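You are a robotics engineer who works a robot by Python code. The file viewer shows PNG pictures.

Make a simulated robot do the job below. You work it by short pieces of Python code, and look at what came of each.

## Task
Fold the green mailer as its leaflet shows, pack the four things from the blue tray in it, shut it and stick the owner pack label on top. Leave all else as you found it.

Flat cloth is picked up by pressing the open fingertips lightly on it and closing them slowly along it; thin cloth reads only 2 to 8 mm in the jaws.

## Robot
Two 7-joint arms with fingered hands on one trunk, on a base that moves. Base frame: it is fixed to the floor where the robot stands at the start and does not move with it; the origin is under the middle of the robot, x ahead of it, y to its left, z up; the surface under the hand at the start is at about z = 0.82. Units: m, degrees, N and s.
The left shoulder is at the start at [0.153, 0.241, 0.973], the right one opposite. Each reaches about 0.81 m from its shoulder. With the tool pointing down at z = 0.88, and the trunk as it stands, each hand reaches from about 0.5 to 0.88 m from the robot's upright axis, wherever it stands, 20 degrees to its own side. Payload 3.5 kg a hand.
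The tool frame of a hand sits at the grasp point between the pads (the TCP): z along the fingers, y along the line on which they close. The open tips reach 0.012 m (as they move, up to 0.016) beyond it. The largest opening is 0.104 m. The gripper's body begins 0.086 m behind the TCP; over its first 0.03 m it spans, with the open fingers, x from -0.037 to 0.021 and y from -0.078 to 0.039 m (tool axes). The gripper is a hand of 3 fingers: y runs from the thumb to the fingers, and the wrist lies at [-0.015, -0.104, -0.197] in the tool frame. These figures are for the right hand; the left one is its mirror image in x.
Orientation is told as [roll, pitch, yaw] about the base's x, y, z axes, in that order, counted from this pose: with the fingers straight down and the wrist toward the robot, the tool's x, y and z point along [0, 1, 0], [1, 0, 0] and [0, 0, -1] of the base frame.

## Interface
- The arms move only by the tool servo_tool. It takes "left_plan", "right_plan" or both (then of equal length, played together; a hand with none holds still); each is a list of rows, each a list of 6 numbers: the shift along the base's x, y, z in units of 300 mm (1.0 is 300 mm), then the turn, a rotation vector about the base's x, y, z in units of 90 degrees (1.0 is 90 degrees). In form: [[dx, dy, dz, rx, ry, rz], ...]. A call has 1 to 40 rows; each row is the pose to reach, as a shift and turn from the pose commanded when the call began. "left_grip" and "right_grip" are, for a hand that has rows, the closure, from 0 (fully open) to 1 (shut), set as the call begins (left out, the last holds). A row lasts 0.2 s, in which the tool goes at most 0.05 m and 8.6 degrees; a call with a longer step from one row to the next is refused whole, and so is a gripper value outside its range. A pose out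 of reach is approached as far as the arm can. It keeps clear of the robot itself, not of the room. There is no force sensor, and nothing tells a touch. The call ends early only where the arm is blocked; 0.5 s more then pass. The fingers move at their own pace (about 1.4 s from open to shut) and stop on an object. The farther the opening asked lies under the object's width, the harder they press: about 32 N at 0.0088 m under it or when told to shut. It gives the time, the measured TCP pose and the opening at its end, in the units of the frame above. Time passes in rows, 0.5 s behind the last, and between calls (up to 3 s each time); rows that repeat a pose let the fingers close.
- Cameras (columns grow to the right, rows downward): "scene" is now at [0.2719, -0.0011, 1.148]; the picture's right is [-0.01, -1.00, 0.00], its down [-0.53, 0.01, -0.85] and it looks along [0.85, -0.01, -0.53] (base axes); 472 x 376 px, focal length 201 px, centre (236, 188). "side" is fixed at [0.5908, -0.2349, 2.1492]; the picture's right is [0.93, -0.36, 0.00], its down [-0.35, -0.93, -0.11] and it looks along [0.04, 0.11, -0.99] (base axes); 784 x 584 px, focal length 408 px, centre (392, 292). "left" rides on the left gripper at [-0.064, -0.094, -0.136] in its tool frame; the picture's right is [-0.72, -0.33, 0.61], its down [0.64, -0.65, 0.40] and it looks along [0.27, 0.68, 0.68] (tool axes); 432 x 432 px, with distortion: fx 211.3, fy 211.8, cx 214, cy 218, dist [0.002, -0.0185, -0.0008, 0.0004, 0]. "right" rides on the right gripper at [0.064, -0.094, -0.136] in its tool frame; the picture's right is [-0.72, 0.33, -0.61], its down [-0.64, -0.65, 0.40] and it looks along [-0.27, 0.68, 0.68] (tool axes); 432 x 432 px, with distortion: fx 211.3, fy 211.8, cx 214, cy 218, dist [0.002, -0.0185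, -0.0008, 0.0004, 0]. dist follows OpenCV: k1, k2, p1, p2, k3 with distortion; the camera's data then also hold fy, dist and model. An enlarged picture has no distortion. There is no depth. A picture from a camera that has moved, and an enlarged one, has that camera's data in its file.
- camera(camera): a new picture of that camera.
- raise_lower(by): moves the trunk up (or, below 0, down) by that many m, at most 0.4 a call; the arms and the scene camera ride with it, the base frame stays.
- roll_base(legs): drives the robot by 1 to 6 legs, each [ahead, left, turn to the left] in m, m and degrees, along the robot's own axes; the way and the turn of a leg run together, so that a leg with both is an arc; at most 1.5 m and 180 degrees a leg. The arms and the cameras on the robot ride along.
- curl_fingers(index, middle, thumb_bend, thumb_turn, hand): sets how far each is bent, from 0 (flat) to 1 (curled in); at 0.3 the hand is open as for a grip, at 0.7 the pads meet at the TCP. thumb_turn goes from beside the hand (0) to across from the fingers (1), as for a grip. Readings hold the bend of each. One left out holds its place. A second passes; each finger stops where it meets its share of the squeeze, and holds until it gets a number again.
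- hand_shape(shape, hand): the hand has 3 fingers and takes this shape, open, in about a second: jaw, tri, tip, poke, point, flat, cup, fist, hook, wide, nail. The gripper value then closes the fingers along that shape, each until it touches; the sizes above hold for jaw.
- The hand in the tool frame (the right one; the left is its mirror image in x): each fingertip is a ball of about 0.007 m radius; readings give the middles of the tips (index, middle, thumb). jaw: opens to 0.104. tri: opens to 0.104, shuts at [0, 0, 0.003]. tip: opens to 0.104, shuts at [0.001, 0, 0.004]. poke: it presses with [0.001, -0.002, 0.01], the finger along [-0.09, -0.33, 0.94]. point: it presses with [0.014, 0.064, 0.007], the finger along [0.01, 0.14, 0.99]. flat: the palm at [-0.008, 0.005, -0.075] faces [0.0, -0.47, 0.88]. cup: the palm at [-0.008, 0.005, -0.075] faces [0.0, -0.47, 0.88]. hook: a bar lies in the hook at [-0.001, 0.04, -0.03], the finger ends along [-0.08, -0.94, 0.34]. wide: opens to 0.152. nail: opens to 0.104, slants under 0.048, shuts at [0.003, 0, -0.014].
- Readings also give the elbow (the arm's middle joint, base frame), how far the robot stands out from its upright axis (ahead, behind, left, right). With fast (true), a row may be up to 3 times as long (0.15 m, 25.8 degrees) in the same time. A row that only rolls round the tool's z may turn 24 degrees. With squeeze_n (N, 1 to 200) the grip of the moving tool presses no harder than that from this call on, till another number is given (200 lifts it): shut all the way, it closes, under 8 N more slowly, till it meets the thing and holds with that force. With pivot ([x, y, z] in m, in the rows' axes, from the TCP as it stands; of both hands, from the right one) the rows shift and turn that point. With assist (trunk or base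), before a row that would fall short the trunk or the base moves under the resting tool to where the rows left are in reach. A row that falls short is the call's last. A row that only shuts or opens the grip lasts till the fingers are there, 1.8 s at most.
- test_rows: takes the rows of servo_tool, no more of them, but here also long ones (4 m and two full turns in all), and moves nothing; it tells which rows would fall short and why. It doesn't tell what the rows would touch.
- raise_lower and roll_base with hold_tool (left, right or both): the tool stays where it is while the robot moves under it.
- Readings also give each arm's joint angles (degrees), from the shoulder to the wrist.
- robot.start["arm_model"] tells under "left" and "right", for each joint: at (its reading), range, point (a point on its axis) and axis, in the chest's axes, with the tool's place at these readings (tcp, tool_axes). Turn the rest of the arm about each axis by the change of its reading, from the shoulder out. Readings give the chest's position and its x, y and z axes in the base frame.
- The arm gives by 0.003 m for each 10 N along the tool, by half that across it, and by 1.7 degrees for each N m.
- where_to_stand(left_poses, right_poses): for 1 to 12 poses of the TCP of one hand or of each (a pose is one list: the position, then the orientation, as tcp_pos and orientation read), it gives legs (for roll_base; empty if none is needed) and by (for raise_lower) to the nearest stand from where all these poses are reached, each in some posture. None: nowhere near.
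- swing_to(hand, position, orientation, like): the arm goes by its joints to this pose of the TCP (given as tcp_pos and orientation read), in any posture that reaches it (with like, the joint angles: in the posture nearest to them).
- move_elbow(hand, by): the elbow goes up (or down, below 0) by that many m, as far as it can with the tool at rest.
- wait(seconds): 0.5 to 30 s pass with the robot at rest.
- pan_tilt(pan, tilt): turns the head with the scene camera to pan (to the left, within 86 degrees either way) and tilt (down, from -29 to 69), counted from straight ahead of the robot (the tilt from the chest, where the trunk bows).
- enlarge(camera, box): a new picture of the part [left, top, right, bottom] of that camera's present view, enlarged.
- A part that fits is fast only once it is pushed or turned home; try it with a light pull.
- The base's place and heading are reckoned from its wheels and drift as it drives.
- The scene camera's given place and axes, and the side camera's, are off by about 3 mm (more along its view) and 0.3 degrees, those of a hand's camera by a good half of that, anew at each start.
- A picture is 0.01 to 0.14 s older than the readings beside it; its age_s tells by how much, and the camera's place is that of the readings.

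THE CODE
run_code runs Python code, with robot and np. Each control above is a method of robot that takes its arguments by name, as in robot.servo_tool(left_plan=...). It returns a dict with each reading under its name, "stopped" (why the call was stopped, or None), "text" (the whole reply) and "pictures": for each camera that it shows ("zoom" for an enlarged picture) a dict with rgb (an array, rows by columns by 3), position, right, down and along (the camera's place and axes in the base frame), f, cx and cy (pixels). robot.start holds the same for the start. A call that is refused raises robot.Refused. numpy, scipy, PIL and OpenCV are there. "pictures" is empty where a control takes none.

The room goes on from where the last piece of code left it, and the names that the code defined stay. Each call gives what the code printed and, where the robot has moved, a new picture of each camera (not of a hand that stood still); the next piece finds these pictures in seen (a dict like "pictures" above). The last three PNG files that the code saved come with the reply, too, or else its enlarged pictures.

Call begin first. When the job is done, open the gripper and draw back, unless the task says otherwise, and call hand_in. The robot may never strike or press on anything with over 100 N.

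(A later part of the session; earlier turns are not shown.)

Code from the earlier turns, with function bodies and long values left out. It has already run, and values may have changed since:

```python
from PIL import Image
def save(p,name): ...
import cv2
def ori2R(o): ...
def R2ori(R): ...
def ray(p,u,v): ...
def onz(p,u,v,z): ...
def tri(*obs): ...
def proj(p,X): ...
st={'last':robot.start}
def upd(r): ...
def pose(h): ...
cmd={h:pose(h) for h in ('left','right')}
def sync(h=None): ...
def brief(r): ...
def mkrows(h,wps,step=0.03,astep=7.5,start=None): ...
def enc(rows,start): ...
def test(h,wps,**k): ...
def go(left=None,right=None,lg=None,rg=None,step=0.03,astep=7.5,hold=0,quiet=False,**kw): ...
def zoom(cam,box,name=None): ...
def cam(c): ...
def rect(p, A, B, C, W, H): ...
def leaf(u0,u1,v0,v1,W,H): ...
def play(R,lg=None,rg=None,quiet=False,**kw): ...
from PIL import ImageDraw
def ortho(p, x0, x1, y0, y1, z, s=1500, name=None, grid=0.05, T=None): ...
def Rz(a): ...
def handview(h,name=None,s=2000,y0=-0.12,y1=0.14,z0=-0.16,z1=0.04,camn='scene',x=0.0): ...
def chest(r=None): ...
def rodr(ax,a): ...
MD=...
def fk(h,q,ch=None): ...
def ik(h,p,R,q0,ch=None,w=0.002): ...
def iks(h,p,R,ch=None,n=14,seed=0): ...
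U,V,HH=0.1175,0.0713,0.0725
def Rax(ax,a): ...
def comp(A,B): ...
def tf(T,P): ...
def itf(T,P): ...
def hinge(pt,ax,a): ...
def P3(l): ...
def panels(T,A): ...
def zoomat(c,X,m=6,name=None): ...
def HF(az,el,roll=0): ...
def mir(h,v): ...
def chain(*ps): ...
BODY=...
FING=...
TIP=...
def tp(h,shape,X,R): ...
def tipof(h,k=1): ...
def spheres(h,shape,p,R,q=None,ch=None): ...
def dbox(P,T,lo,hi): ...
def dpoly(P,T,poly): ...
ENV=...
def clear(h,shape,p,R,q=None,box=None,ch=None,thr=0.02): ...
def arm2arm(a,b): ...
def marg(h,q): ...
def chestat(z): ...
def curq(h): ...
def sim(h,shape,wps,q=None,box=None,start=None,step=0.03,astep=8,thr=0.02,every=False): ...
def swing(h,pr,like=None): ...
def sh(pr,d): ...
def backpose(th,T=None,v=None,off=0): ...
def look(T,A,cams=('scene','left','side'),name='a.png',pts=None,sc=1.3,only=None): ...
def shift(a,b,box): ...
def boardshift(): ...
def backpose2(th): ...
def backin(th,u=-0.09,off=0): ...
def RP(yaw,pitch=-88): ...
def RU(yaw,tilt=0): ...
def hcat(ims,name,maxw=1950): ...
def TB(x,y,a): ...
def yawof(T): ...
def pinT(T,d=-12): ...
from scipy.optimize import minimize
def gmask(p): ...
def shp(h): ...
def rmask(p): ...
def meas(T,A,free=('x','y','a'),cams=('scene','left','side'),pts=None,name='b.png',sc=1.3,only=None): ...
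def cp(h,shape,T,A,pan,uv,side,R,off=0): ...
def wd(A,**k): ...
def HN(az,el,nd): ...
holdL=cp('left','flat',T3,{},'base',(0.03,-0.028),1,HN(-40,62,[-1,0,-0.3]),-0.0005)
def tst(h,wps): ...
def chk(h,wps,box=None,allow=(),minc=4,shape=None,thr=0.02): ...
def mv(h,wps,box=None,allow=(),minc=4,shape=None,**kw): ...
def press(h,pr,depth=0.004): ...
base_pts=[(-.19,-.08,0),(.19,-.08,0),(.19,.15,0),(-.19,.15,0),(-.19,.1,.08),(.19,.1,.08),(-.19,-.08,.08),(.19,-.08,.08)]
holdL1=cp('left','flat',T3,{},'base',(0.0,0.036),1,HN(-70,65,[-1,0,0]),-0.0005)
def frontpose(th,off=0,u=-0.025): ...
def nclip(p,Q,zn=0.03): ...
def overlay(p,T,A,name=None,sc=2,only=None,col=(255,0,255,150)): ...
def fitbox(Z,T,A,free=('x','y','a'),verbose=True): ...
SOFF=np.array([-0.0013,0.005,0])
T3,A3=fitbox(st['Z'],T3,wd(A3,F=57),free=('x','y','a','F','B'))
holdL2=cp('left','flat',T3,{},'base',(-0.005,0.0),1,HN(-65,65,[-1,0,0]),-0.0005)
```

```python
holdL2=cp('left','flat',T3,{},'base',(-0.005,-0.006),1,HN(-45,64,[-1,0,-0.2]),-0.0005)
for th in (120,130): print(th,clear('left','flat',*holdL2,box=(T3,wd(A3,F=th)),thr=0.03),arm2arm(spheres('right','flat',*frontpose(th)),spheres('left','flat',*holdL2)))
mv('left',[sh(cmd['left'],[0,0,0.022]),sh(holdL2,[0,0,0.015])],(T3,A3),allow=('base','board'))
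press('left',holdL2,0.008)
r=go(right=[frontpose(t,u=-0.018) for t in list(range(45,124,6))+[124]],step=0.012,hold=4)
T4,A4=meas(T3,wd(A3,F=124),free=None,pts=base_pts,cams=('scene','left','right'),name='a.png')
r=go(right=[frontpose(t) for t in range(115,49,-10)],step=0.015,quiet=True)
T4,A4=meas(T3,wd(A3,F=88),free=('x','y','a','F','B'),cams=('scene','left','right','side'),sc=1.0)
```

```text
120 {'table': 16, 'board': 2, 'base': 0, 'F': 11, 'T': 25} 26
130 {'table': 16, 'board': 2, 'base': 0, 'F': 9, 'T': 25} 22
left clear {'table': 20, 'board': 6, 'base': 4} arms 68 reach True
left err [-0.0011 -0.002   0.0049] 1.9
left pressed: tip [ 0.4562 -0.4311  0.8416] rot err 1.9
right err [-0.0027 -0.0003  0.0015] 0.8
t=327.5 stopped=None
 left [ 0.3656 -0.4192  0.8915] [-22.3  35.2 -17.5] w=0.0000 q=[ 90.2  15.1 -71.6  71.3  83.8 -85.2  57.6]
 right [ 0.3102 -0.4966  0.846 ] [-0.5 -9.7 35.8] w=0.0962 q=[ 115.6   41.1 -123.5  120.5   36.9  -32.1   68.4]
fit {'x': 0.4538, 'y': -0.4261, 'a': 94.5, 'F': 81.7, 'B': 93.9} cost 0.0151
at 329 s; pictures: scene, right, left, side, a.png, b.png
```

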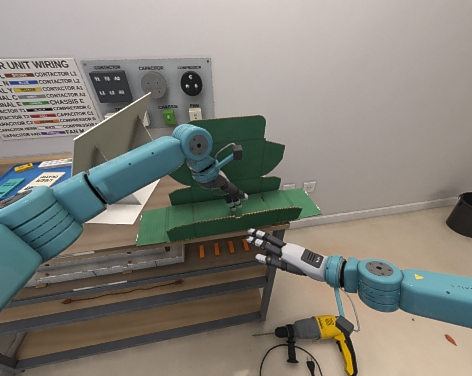

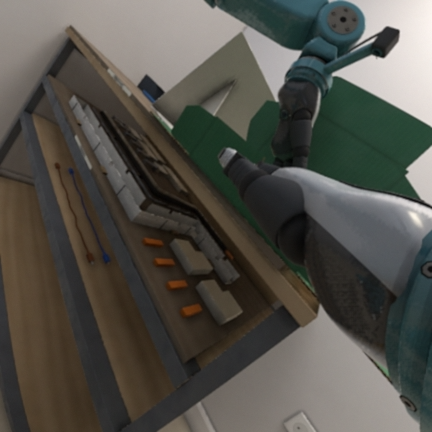

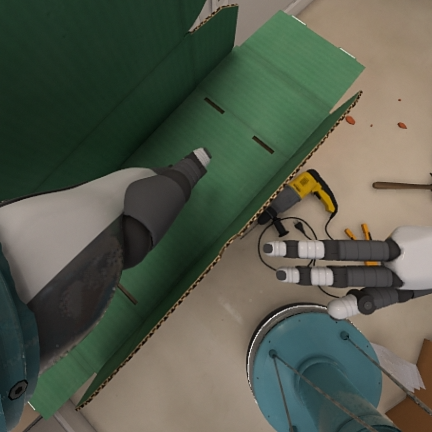

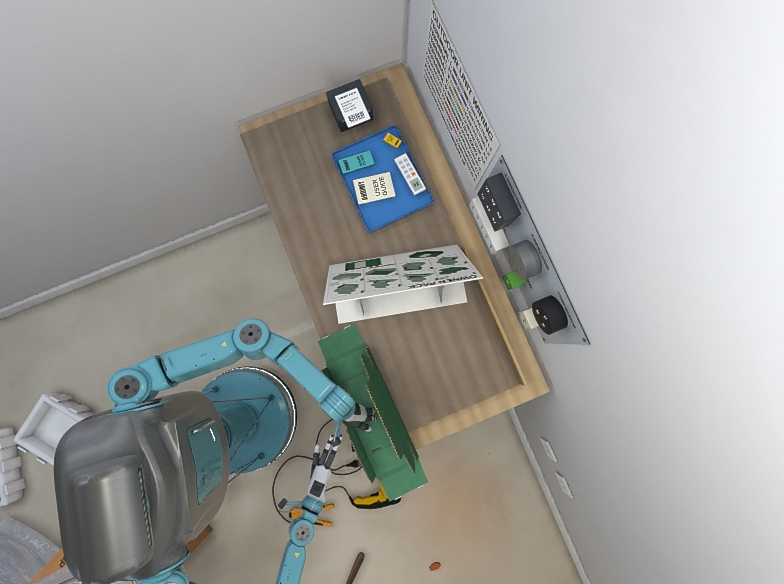

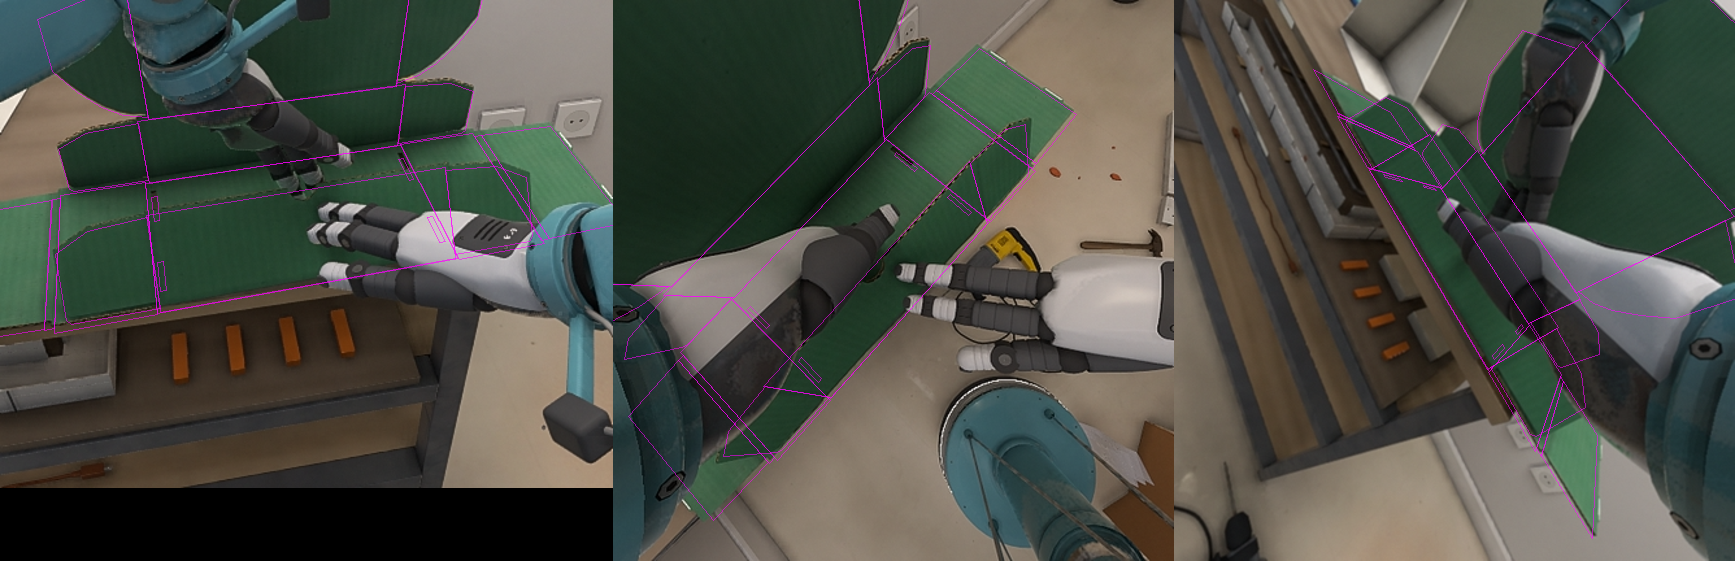

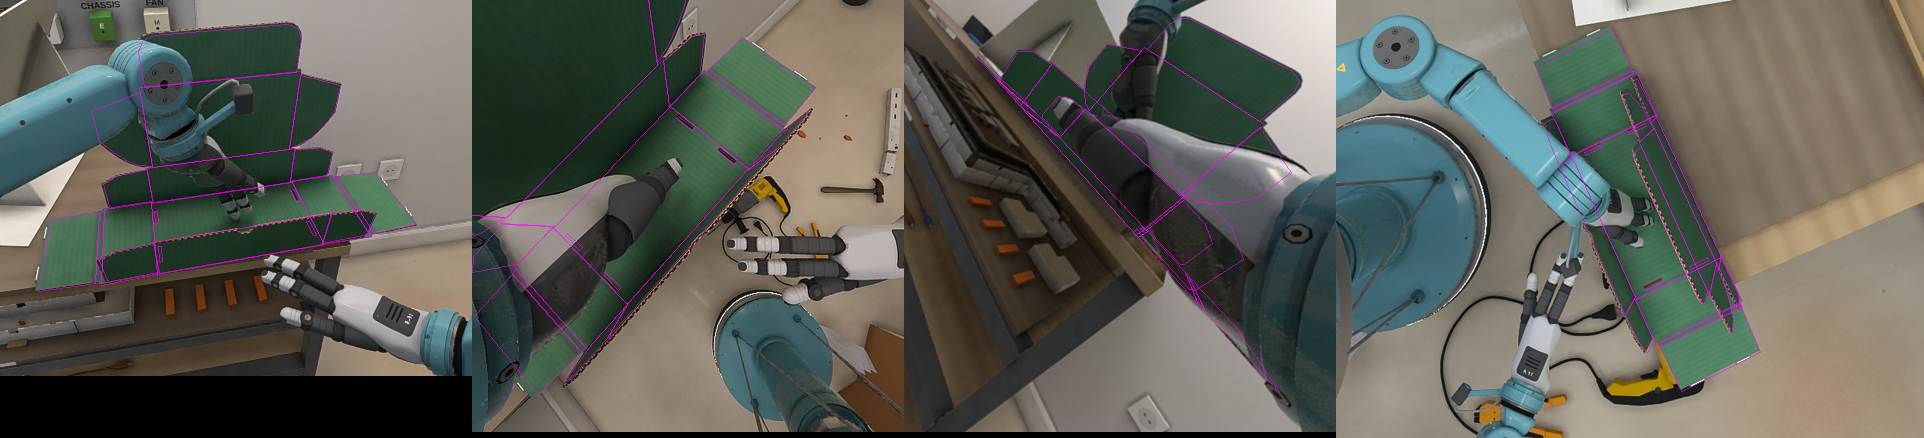

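```python
T3,A3=T4,A4
r=go(right=[frontpose(t,u=-0.018) for t in list(range(65,128,7))+[128]],step=0.012,hold=4,quiet=True)
r=go(right=[frontpose(t) for t in range(118,59,-10)],step=0.015,quiet=True)
T3,A3=meas(T3,wd(A3,F=88),free=('x','y','a','F','B'),cams=('scene','left','right','side'),sc=1.0)
```

```text
fit {'x': 0.4538, 'y': -0.4263, 'a': 94.4, 'F': 90.5, 'B': 94.6} cost 0.0163
at 335 s; pictures: scene, right, side, b.png
```

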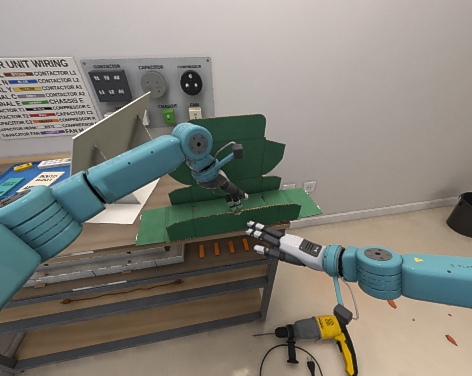

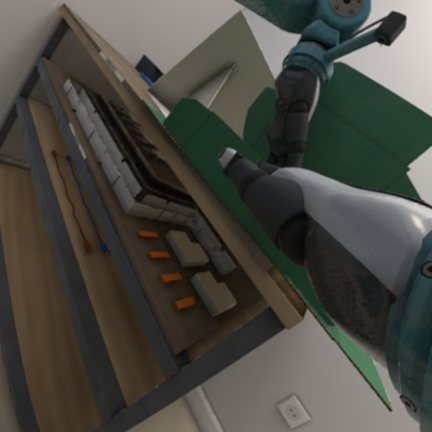

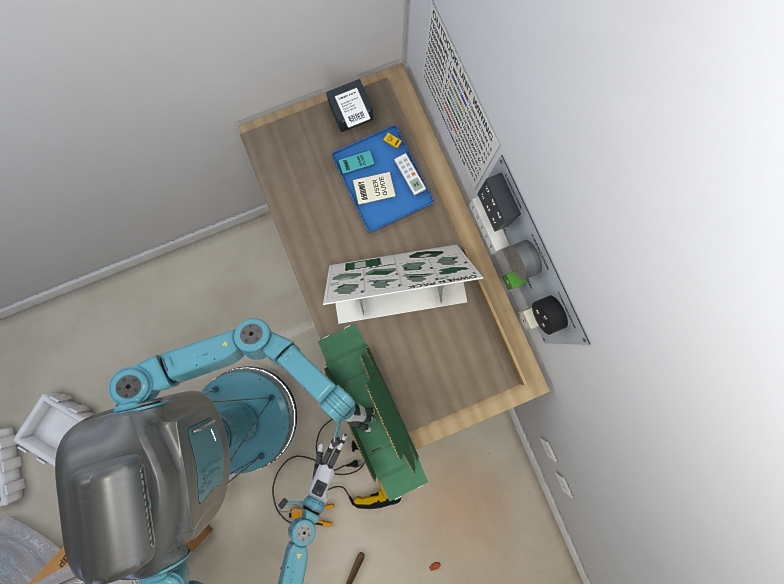

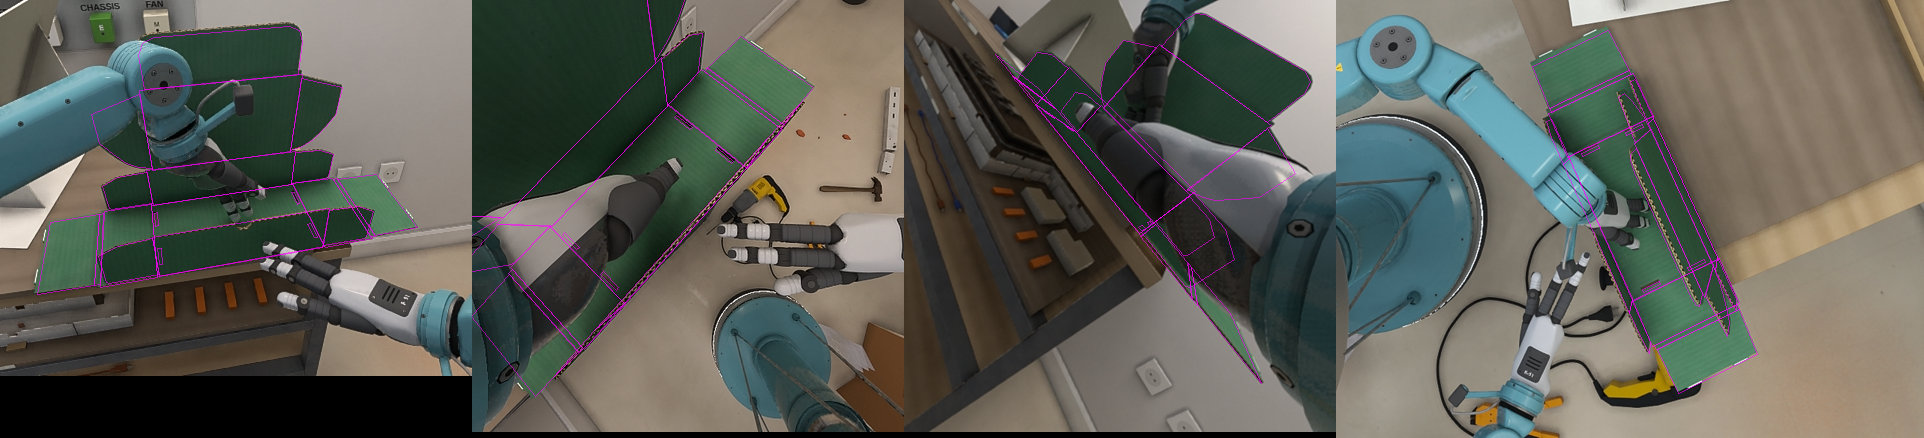

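```python
Rb=HF(30,32,50)
def backin(th,off=0): return cp('right','flat',T3,{'B':th},'B',(-0.07,-V-0.06),1,Rb,off)
w=[sh(cmd['right'],[-0.01,-0.06,0.08]),tp('right','flat',tf(T3,[-0.11,0.06,0.13]),Rb),backin(95,0.02),backin(95,0.004)]
mv('right',w,(T3,A3),minc=2)
print(clear('right','flat',*backin(58),box=(T3,wd(A3,B=58))),tst('right',[backin(58)]))
r=go(right=[backin(t) for t in range(93,57,-5)],step=0.01,hold=3)
r=go(right=[backin(t) for t in range(65,101,7)]+[backin(100,0.012)],step=0.012,quiet=True)
T3,A3=meas(T3,wd(A3,B=90),free=('x','y','a','F','B','L'),cams=('scene','left','right','side'),sc=1.0)
```

```text
right clear {'B': 4, 'L': 10} arms 31 reach True
{'B': 0, 'L': 7} True
t=342.4 stopped=None
 left [ 0.3634 -0.4192  0.8923] [-22.4  35.2 -17.7] w=0.0000 q=[ 90.8  15.3 -71.4  72.2  84.  -85.7  58.3]
 right [ 0.4463 -0.4787  0.8984] [41.2  9.8  6.6] w=0.0962 q=[ 108.1   27.8 -110.2   71.4  127.5  -33.9   26.8]
fit {'x': 0.4556, 'y': -0.4263, 'a': 94.6, 'F': 103.0, 'B': 73.6, 'L': -2.5} cost 0.0175
at 344 s; pictures: scene, right, side, b.png
```

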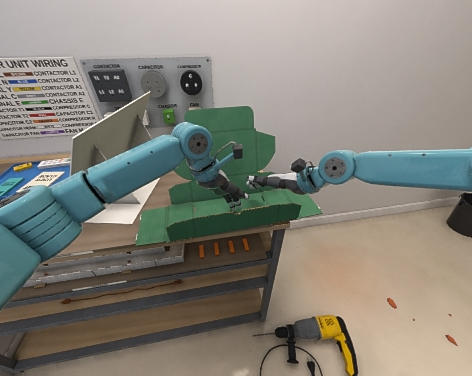

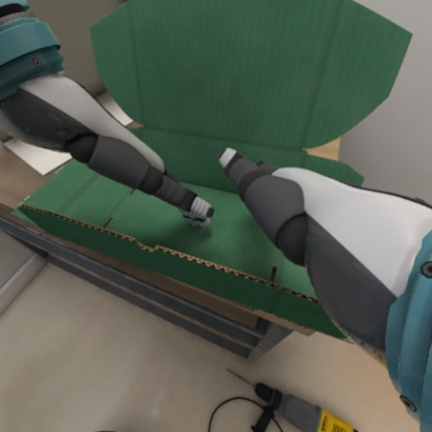

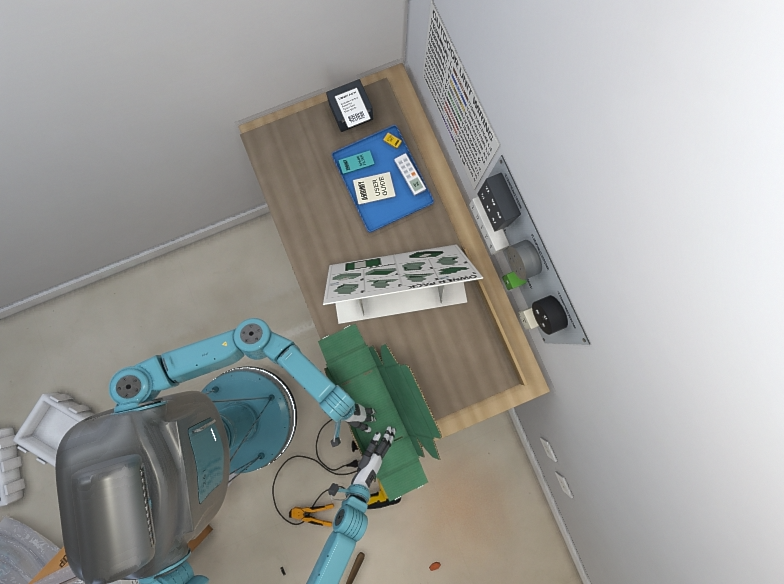

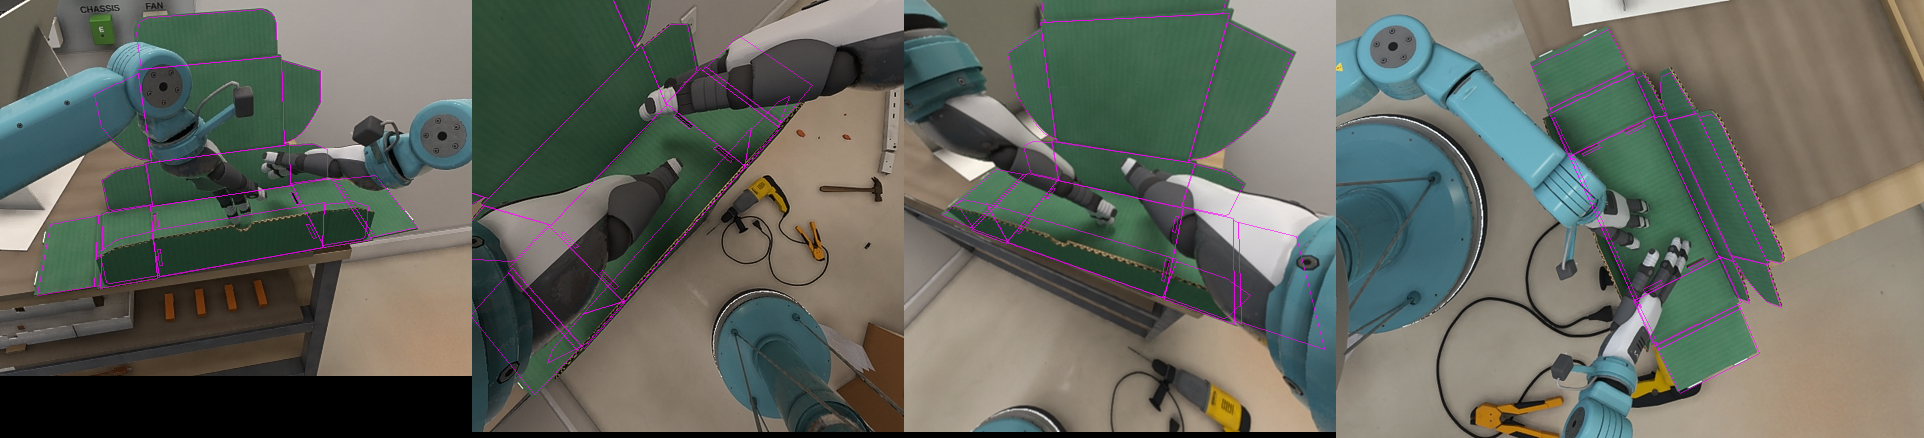

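```python
A3['F']=88.
w=[tp('right','flat',tf(T3,[-0.11,0.06,0.14]),Rb),(np.array([0.33,-0.66,1.03]),ori2R([0,0,35]))]
mv('right',w,(T3,A3))
r=upd(robot.hand_shape(shape='point',hand='right'))
r=upd(robot.curl_fingers(hand='right',index=0.3,middle=1.0,thumb_bend=1.0,thumb_turn=1.0)); r=upd(robot.wait(seconds=0.6))
print(r['right_shape'],r['right_bend'],r['right_fingertips'])
r=upd(robot.pan_tilt(pan=-25,tilt=25))
im1=handview('right','pt')
r=upd(robot.curl_fingers(hand='right',index=0.0)); r=upd(robot.wait(seconds=0.6)); print(r['right_bend'],r['right_fingertips'])
im2=handview('right','st')
r=upd(robot.curl_fingers(hand='right',index=0.15)); r=upd(robot.wait(seconds=0.6)); print(r['right_bend'],r['right_fingertips'])
im3=handview('right','15')
Image.fromarray(np.hstack([im1,im2,im3])).save('a.png')
r=upd(robot.pan_tilt(pan=0,tilt=38))
```

```text
right clear {} arms 34 reach True
right err [-0.004  -0.0034  0.0021] 0.2
fingers [0.3, 1.0, 1.0, 0.91] [[0.0037, 0.058, 0.0031], [-0.0095, -0.008, -0.0587], [0.0127, 0.0338, -0.031]]
[0.01, 1.0, 1.0, 0.93] [[0.0112, 0.0947, -0.0211], [-0.0095, -0.008, -0.0587], [0.0112, 0.0362, -0.0337]]
[0.15, 1.0, 1.0, 0.93] [[0.0084, 0.0794, -0.0073], [-0.0095, -0.008, -0.0587], [0.0112, 0.0362, -0.0337]]
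at 356 s; pictures: scene, right, side, a.png
```

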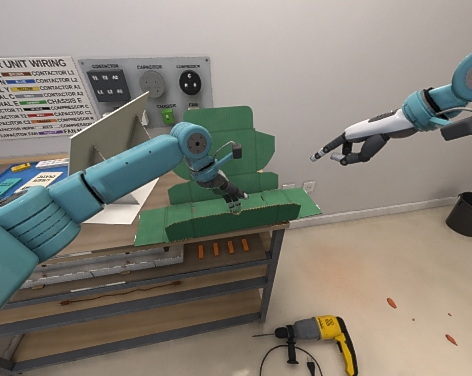

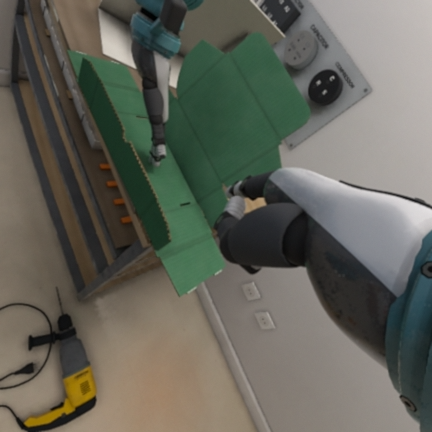

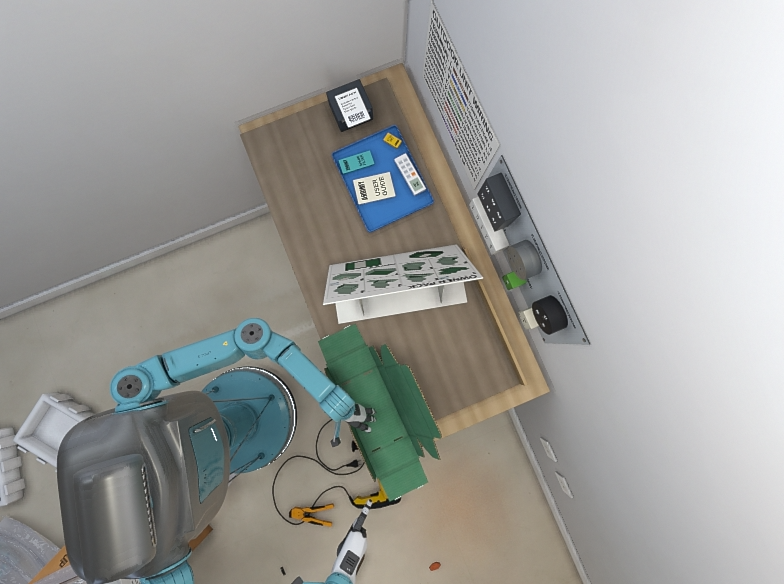

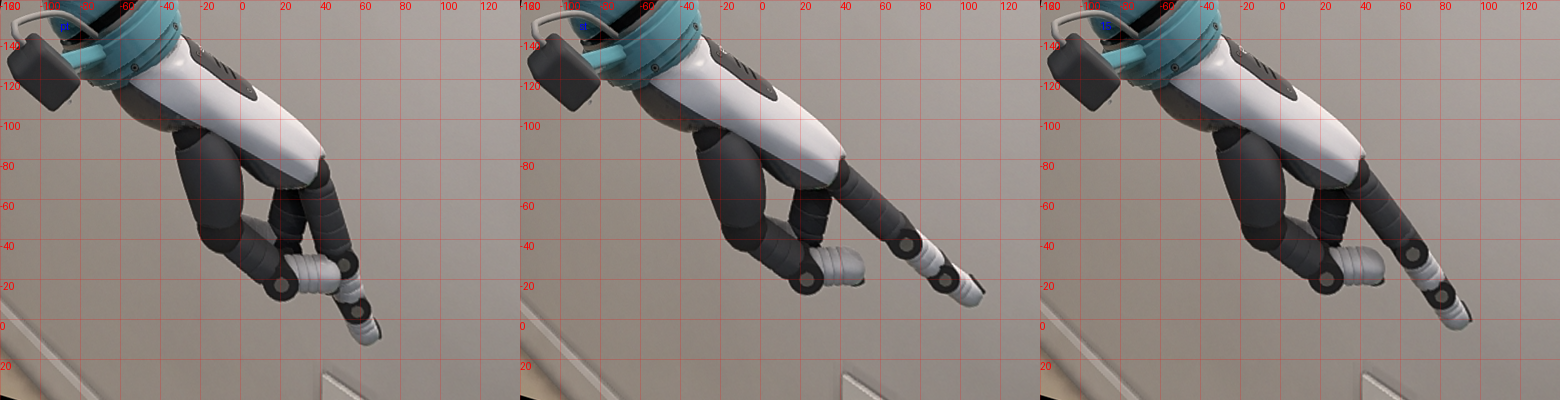

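```python
def stylus(h,b):
    upd(robot.hand_shape(shape='poke',hand=h)); upd(robot.wait(seconds=0.5))
    upd(robot.curl_fingers(hand=h,index=b)); r=upd(robot.wait(seconds=0.6)); print(r[h+'_bend'],r[h+'_fingertips'])
    t=mir(h,r[h+'_fingertips'][0]); n='sty'+h
    TIP[n]=t; tt=t*1000
    FING[n]=chain((-11,38,-80,10),(-11,33,-30,9),(-10,5,-32,8),(-10,-4,-47,7.5))+chain((8,33,-78,10),(tt[0],tt[1],tt[2],7.5))+chain((6,-25,-90,16),(5,-42,-52,12),(6,-18,-24,9),(7.5,-2,-40,7.5))
    st['shape_'+h]=n
def shp(h):
    s=st['last'][h+'_shape']
    if s=='fingers': return st['shape_'+h]
    return s if s in FING else 'jaw'
stylus('right',0.25)
def search(h,shape,fn,boxes,x0,ign=(),n=300,spread=35,seed=0,other=True,ch=None,top=3):
    # fn(R)-> list of poses ; boxes: matching list of (T,A); looks for a constant orientation with the best clearance and joint margin
    g=np.random.default_rng(seed); o='left' if h=='right' else 'right'; So=spheres(o,shp(o),*pose(o),curq(o)); res=[]
    S_=mir(h,np.array(BODY+FING[shape])/1000); far=np.linalg.norm(S_[:,:3]-mir(h,TIP[shape]),axis=1); c0,C0=ch or chest(); shl=c0+C0@MD[h]['pt'][1]
    PB=[[(Tk,Q) for k,(Tk,Q) in panels(*b).items() if not k.startswith('slot') and k not in ign] for b in boxes]
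    for i in range(n):
        o_=np.array(x0)+g.uniform(-spread,spread,3)*(i>0); R=ori2R(o_); sc=1e9; ok=True
        for (p,_),pb in zip(fn(R),PB):
            wr=p+R@mir(h,[-0.015,-0.104,-0.197]); d=np.linalg.norm(wr-shl)
            if d>0.555 or d<0.22: ok=False;break
            P=S_[:,:3]@R.T+p; m=far>0.02
            dd=np.min([dpoly(P[m],Tk,Q) for Tk,Q in pb]+[dbox(P[m],*v) for v in ENV.values()],0)-S_[m,3]
            sc=min(sc,(dd/np.minimum(far[m],0.08)).min())
            if other: sc=min(sc,arm2arm((P,S_[:,3]),So)/1000/0.1)
        if ok: res.append((sc,o_))
    res.sort(key=lambda x:-x[0]); out=[]
    for sc,o_ in res[:12]:
        q=curq(h); mm=99; ee=0
        for pr in fn(ori2R(o_)): q,e=ik(h,*pr,q,ch); mm=min(mm,marg(h,q)); ee=max(ee,e)
        if ee<0.2: out.append((round(sc,2),o_.round(0),mm,q.round(0)))
    for x in out[:top]: print(x)
    return out
sR='styright'
bs=[(T3,wd(A3,B=b)) for b in (74,105)]
o=search('right',sR,lambda R:[cp('right',sR,*b,'B',(-0.112,-V-0.055),-1,R) for b in bs],bs,[45,0,30],spread=45)
bs=[(T3,wd(A3,B=88,EBm=e)) for e in (0,45,90,130)]
o=search('right',sR,lambda R:[cp('right',sR,*b,'EBm',(-0.163,-V-0.04),-1,R) for b in bs],bs,[35,0,20],spread=45)
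```

```text
[0.27, 0.93, 1.0, 1.0] [[0.0065, 0.0618, 0.0018], [-0.0095, -0.0031, -0.047], [0.0056, -0.0034, -0.041]]
(np.float64(-0.09), array([ 13., -44.,  24.]), 23, array([  97.,   36., -120.,   76.,   86.,   25.,   16.]))
(np.float64(-0.1), array([  1., -35.,  -0.]), 45, array([ 82.,  33., -89.,  98.,  -3., -56.,  89.]))
(np.float64(-0.13), array([ 36., -27.,  -7.]), 15, array([ 107.,   35., -127.,   91.,  148.,   27.,  -11.]))
(np.float64(-0.12), array([ 74.,  28., -25.]), 2, array([ 114.,   36., -130.,   97.,  161.,   11.,   46.]))
(-0.12, array([ 7., 16., -7.]), 19, array([ 124.,   14., -127.,   73.,  106.,  -50.,   56.]))
(np.float64(-0.13), array([ 41., -22.,  -3.]), 17, array([ 102.,   40., -120.,   96.,  147.,   19.,  -13.]))
at 360 s; pictures: scene, right, side
```

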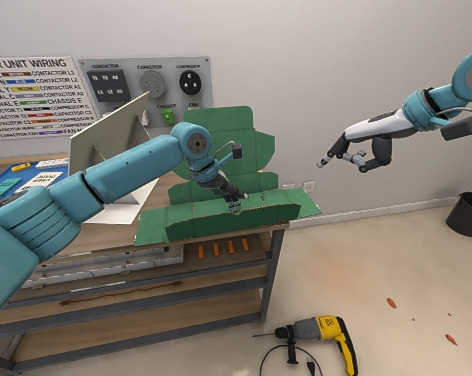

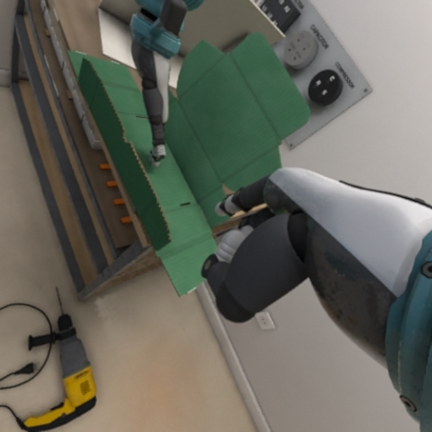

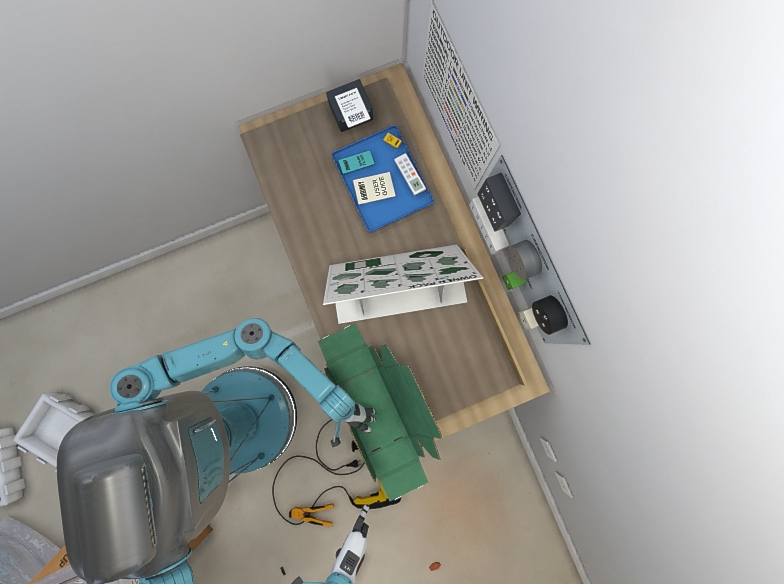

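```python
mv('left',[sh(cmd['left'],[0,0,0.03]),sh(cmd['left'],[-0.02,0.02,0.12]),tp('left','flat',[0.30,-0.30,1.02],HF(-35,45,0))],(T3,A3),allow=('base','board'))
mv('right',[(np.array([0.28,-0.74,1.03]),ori2R([10,0,20]))],(T3,A3))
r=upd(robot.roll_base(legs=[[0.078,0.02,0],[0,0,8.6]])); sync(); brief(r); print(r['robot x, y, heading'],r['chest position'])
r=upd(robot.pan_tilt(pan=-10,tilt=42))
T3,A3=meas(T3,A3,free=('x','y','a','B','L','sx','sy'),cams=('scene','left','right','side'),sc=1.0)
bs=[(T3,wd(A3,B=b)) for b in (74,100,122)]
o=search('right',sR,lambda R:[cp('right',sR,*b,'B',(-0.10,-V-0.058),-1,R) for b in bs],bs,[60,10,20],spread=40,n=500,other=False,top=5)
```

```text
left clear {'board': 9, 'base': 7} arms 169 reach True
right clear {} arms 317 reach True
t=366.6 stopped=None
 left [ 0.2688 -0.1818  1.026 ] [  0.   13.7 -26.3] w=0.0000 q=[ 105.7   47.9  -59.3  136.7   95.  -100.3   62.1]
 right [ 0.4144 -0.659   1.0299] [10.1  0.2 28.5] w=0.0634 q=[ 142.2   73.7 -115.4  103.3  112.1  -63.2    1.8]
[-0.0979, -0.3382, 0.2] [-0.0202, -0.3352, 1.1107]
fit {'x': 0.4557, 'y': -0.4235, 'a': 94.5, 'B': 74.0, 'L': -2.3, 'sx': 0.0004, 'sy': 0.0039} cost 0.0173
(np.float64(-0.09), array([90., 40., 18.]), 2, array([ 90.,  58., -95.,  77., 161., -55.,  28.]))
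(np.float64(-0.1), array([89., 41., 21.]), 2, array([ 92.,  55., -97.,  72., 161., -60.,  28.]))
(np.float64(-0.11), array([93., 30., 20.]), 2, array([ 76.,  58., -81.,  76., 162., -55.,  17.]))
(np.float64(-0.12), array([92., 39., 23.]), 2, array([ 87.,  55., -92.,  70., 161., -61.,  25.]))
(np.float64(-0.13), array([50., 16., 25.]), 18, array([ 104.,   53., -105.,   76.,  143.,  -57.,    1.]))
at 368 s; pictures: scene, right, left, side, b.png
```

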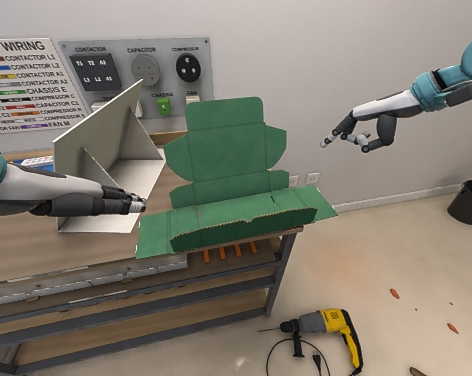

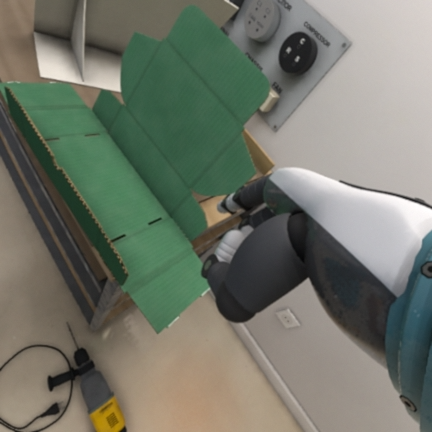

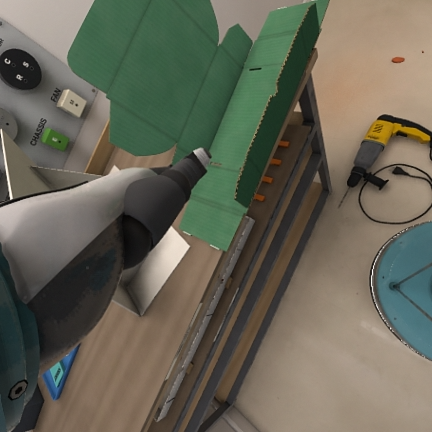

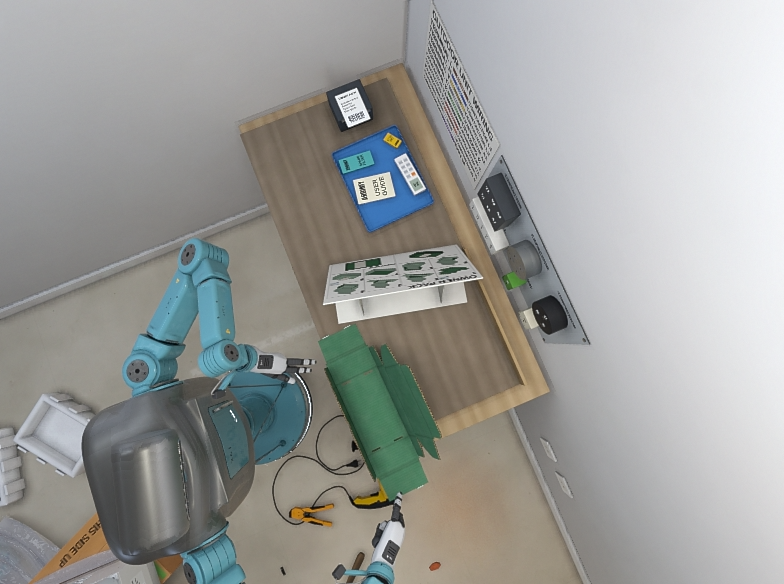

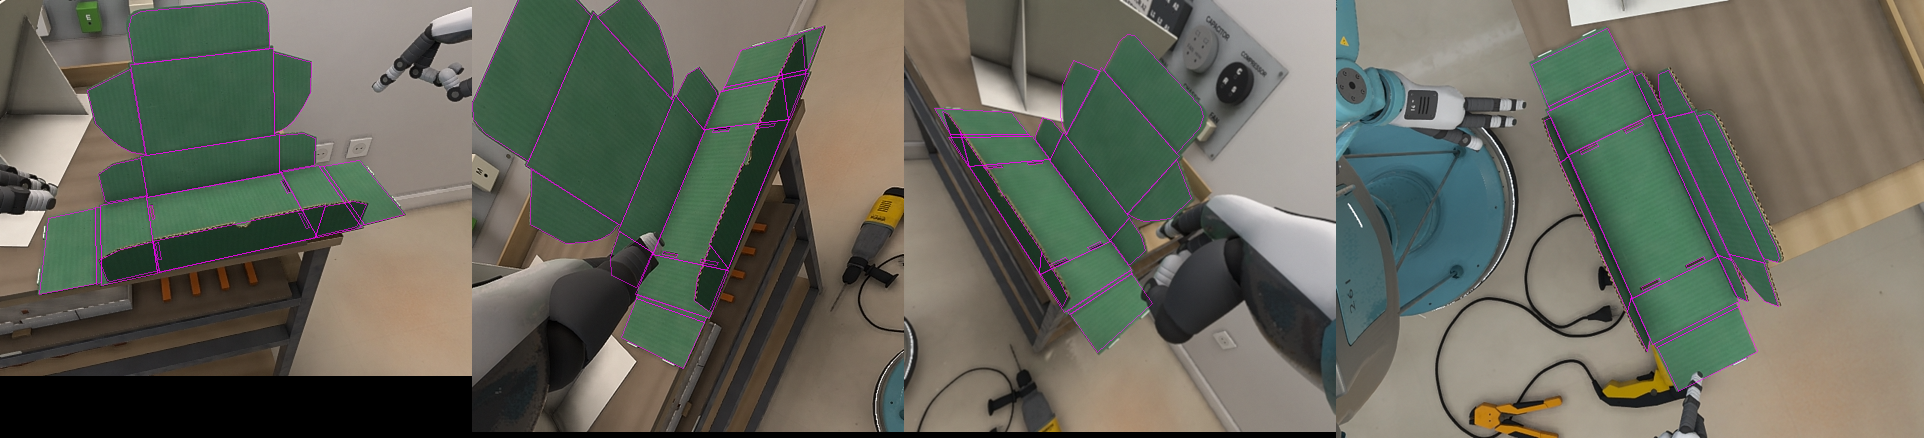

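```python
SOFF=np.array([0.0004,0.004,0])
def jawshape(g):
    L=lambda a,b:tuple(np.array(a)+(np.array(b)-np.array(a))*g)
    n='jaw%d'%round(g*100)
    FING[n]=chain((-11,38,-80,10),L((-11,63,-42,9),(-11,36,-36,9)),L((-11,59,4,7.5),(-11,7,4,7.5)))+chain((8,35,-78,10),L((7,52,-33,9),(7,24,-33,9)),L((6,58,3,7.5),(6,7,4,7.5)))+chain((6,-25,-90,16),L((3,-40,-52,12),(3,-32,-52,12)),L((0,-50,-17,9),(0,-20,-17,9)),L((0,-59,2,7.5),(0,-8,3,7.5)))
    TIP[n]=np.array([-0.002,0.059-0.052*g,0.004]); return n
J=jawshape(0.8)
def Rzy(z,y):
    z=np.array(z,float); z/=np.linalg.norm(z); y=np.array(y,float); y-=z*(z@y); y/=np.linalg.norm(y); return np.stack([np.cross(y,z),y,z],1)
def wallhook(th,u=-0.114,off=0,tilt=20):
    Tr=panels(T3,{'B':np.interp(th,[74,122],[76,112])})['B'][0]
    R=Tr[1]@Rzy([np.cos(np.radians(tilt)),np.sin(np.radians(tilt)),0],[0,0,-1])
    return cp('right',J,T3,{'B':th},'B',(u,-V-0.056),-1,R,off)
q=curq('right')
for th in (74,90,105,122):
    pr=wallhook(th); q,e=ik('right',*pr,q); print(th,R2ori(pr[1]).round(0),q.round(0),round(e,2),clear('right',J,*pr,q,box=(T3,wd(A3,B=th))))
for uv,az,el in [((0.02,0.01),-30,52),((0.03,0.0),-40,45),((0.0,0.0),-20,45),((0.05,0.02),-55,45)]:
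    hp=cp('left','flat',T3,{},'base',uv,1,HF(az,el,0),-0.0005); q,e=ik('left',*hp,curq('left'))
    print(uv,az,el,q.round(0),clear('left','flat',*hp,q,box=(T3,wd(A3,B=122,L=2)),thr=0.03),arm2arm(spheres('right',J,*wallhook(122)),spheres('left','flat',*hp)))
bs=[(T3,wd(A3,B=88,L=0,EBm=e)) for e in (0,45,90,130)]
o=search('right',sR,lambda R:[cp('right',sR,*b,'EBm',(-0.165,-V-0.04),-1,R) for b in bs],bs,[60,10,10],spread=40,n=600,other=False,top=5)
```

```text
74 [70. 14.  5.] [ 89.  50. -94.  68. 160. -39.   2.] 0.0 {'B': 0, 'L': 5, 'EBm': 0, 'Dm': 7}
90 [70.  2.  5.] [ 79.  55. -83.  76. 162. -33. -13.] 0.0 {'B': 0, 'L': 5, 'EBm': 0, 'Dm': 7}
105 [70. -9.  5.] [ 63.  56. -66.  80. 162. -32. -27.] 0.0 {'B': 0, 'L': 5, 'EBm': -1, 'Dm': 7}
122 [ 70. -22.   5.] [ 47.  53. -47.  81. 162. -35. -44.] 0.0 {'B': -1, 'L': 6, 'EBm': -1, 'Im': 16, 'Dm': 8}
(0.02, 0.01) -30 52 [ 93.  12. -84. 102.  68. -87.  58.] {'table': 16, 'board': 2, 'base': 0, 'F': -9, 'L': 18, 'T': -13, 'Dp': 25} 116
(0.03, 0.0) -40 45 [ 89.  21. -83. 108.  62. -79.  46.] {'table': 16, 'board': 2, 'base': 0, 'F': -10, 'L': 14, 'T': 7, 'EFp': 28, 'Dp': 15} 127
(0.0, 0.0) -20 45 [ 91.   7. -87. 102.  57. -88.  74.] {'table': 16, 'board': 2, 'base': 0, 'F': -9, 'T': 12} 91
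(0.05, 0.02) -55 45 [ 87.  29. -81. 111.  68. -75.  26.] {'table': 16, 'board': 2, 'base': 0, 'F': -1, 'EFp': 11, 'Dp': 16} 156
(np.float64(0.19), array([34., 37.,  6.]), 29, array([ 119.,   45., -117.,   83.,  127.,  -61.,   40.]))
(np.float64(0.17), array([49., 37., 10.]), 21, array([ 112.,   51., -113.,   83.,  136.,  -58.,   35.]))
(np.float64(0.16), array([27., 23., 27.]), 32, array([ 117.,   47., -114.,   84.,  123.,  -59.,   12.]))
(np.float64(0.16), array([ 26.,  43., -18.]), 22, array([ 125.,   42., -124.,   89.,  124.,  -58.,   68.]))
(np.float64(0.15), array([42., 28., 15.]), 24, array([ 114.,   52., -114.,   86.,  131.,  -55.,   26.]))
at 368 s; pictures: none, as the robot has not moved
```

```python
hp=cp('left','flat',T3,{},'base',(0.0,-0.028),1,HN(-30,45,[-0.7,0,-0.7]),-0.0005); q,e=ik('left',*hp,curq('left'))
print(q.round(0),clear('left','flat',*hp,q,box=(T3,wd(A3,B=124,L=2)),thr=0.03),arm2arm(spheres('right',J,*wallhook(122)),spheres('left','flat',*hp)))
mv('left',[sh(hp,[-0.07,0.03,0.13]),sh(hp,[0,0,0.06]),sh(hp,[0,0,0.015])],(T3,A3))
press('left',hp,0.010)
r=upd(robot.hand_shape(shape='jaw',hand='right'))
w=[(wallhook(74,u=-0.26)[0]+[-0.02,0,0.03],wallhook(74)[1]),wallhook(74,u=-0.22,off=0.02)]
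mv('right',w,(T3,A3),shape='jaw',rg=0.55)
J=jawshape(0.55); print(st['last']['right_fingertips'],TIP[J])
mv('right',[wallhook(74,u=-0.2,off=0.008),wallhook(74,off=0.008)],(T3,A3),shape=J,step=0.012,minc=1)
print(tst('right',[wallhook(t) for t in range(74,123,6)]))
T_,A_x=meas(T3,A3,free=None,cams=('scene','right','side'),pts=[(-.22,-.14,0),(-.05,-.14,0),(-.22,0.0,0),(-.05,0,0),(-.22,-.14,.12),(-.05,-.14,.12)])
```

```text
[ 86.  14. -80.  99.  61. -77.  71.] {'table': 16, 'board': 2, 'base': 0, 'F': 14, 'B': 18, 'L': -11, 'T': -34, 'Dp': -2} 84
left clear {'board': 17, 'base': 15} arms 177 reach True
left err [-0.0024 -0.0001 -0.0018] 0.2
left err [ 0.     -0.0011  0.0043] 1.8
left pressed: tip [ 0.4862 -0.4231  0.8396] rot err 1.8
right clear {} arms 191 reach True
[[0.0059, 0.0303, 0.0041], [-0.0106, 0.0296, 0.0036], [-0.0005, -0.0308, 0.003]] [-0.002   0.0304  0.004 ]
right clear {'EBm': 7, 'Dm': 12, 'B': 7, 'L': 11} arms 97 reach True
True
at 382 s; pictures: scene, right, left, side, b.png
```

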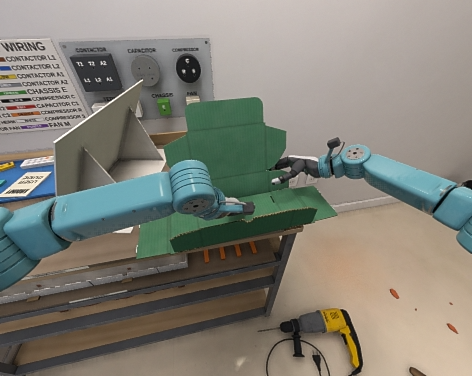

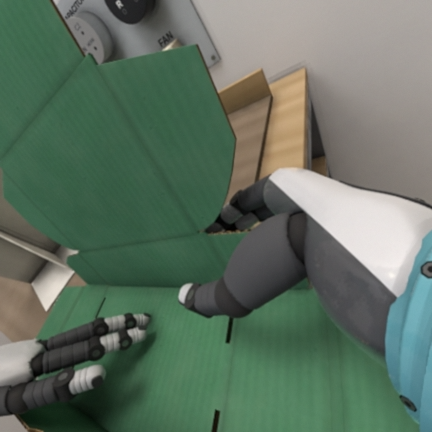

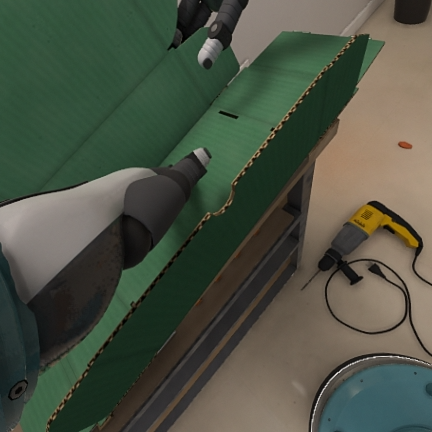

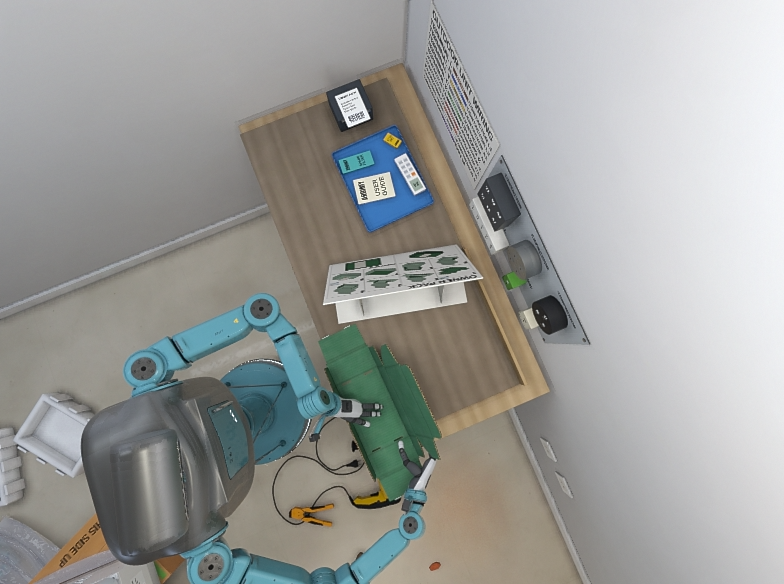

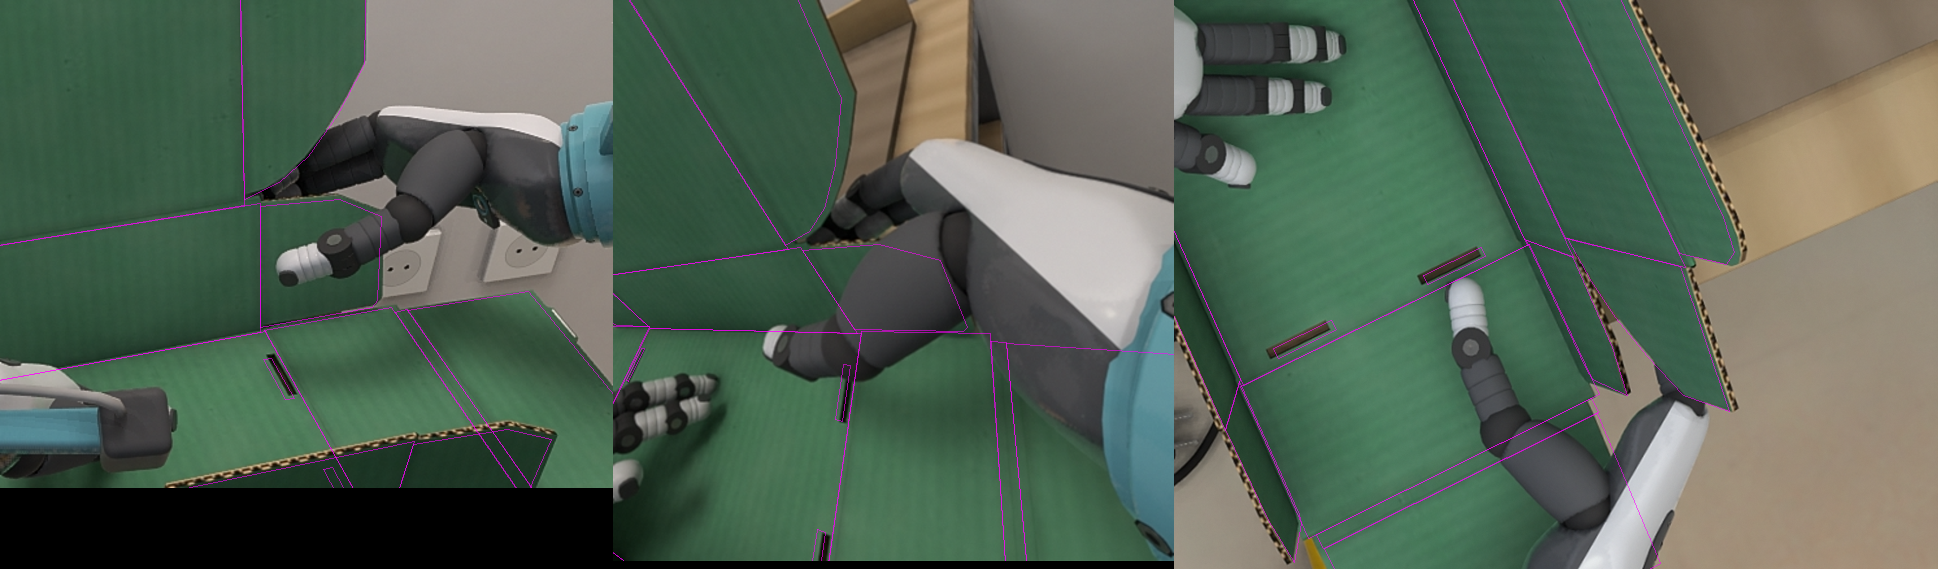

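```python
go(right=[cmd['right']],rg=0.7,hold=2,quiet=True); J=jawshape(0.7)
print(clear('right',J,*wallhook(126),box=(T3,wd(A3,B=126))))
r=go(right=[wallhook(t) for t in list(range(74,126,4))+[126]],step=0.008,hold=4)
T_,A_x=meas(T3,wd(A3,B=124,L=-8),free=('x','y','a','B','L'),cams=('scene','right','side'),name='a.png')
r=go(right=[wallhook(t) for t in range(120,83,-6)]+[wallhook(84,off=0.004)],step=0.01,quiet=True)
T3,A3=meas(T3,wd(A3,B=90,L=0),free=('x','y','a','B','L'),cams=('scene','left','right','side'),sc=1.0)
```

```text
{'B': -2, 'L': 6, 'EBm': -2, 'Im': 12, 'Dm': 8}
t=387.5 stopped=None
 left [ 0.3771 -0.4017  0.8482] [-15.   13.1 -19.2] w=0.0000 q=[ 87.4  14.  -82.8 100.4  58.7 -74.6  73.5]
 right [ 0.4887 -0.5389  0.8781] [ 69.7 -22.3   4.5] w=0.0311 q=[ 36.2  46.1 -27.8  83.2 139.9 -39.2 -30.3]
fit {'x': 0.4544, 'y': -0.4266, 'a': 94.8, 'B': 122.6, 'L': -1.3} cost 0.0146
fit {'x': 0.4535, 'y': -0.4256, 'a': 94.6, 'B': 88.0, 'L': 0.2} cost 0.0390
at 390 s; pictures: scene, right, side, a.png, b.png
```

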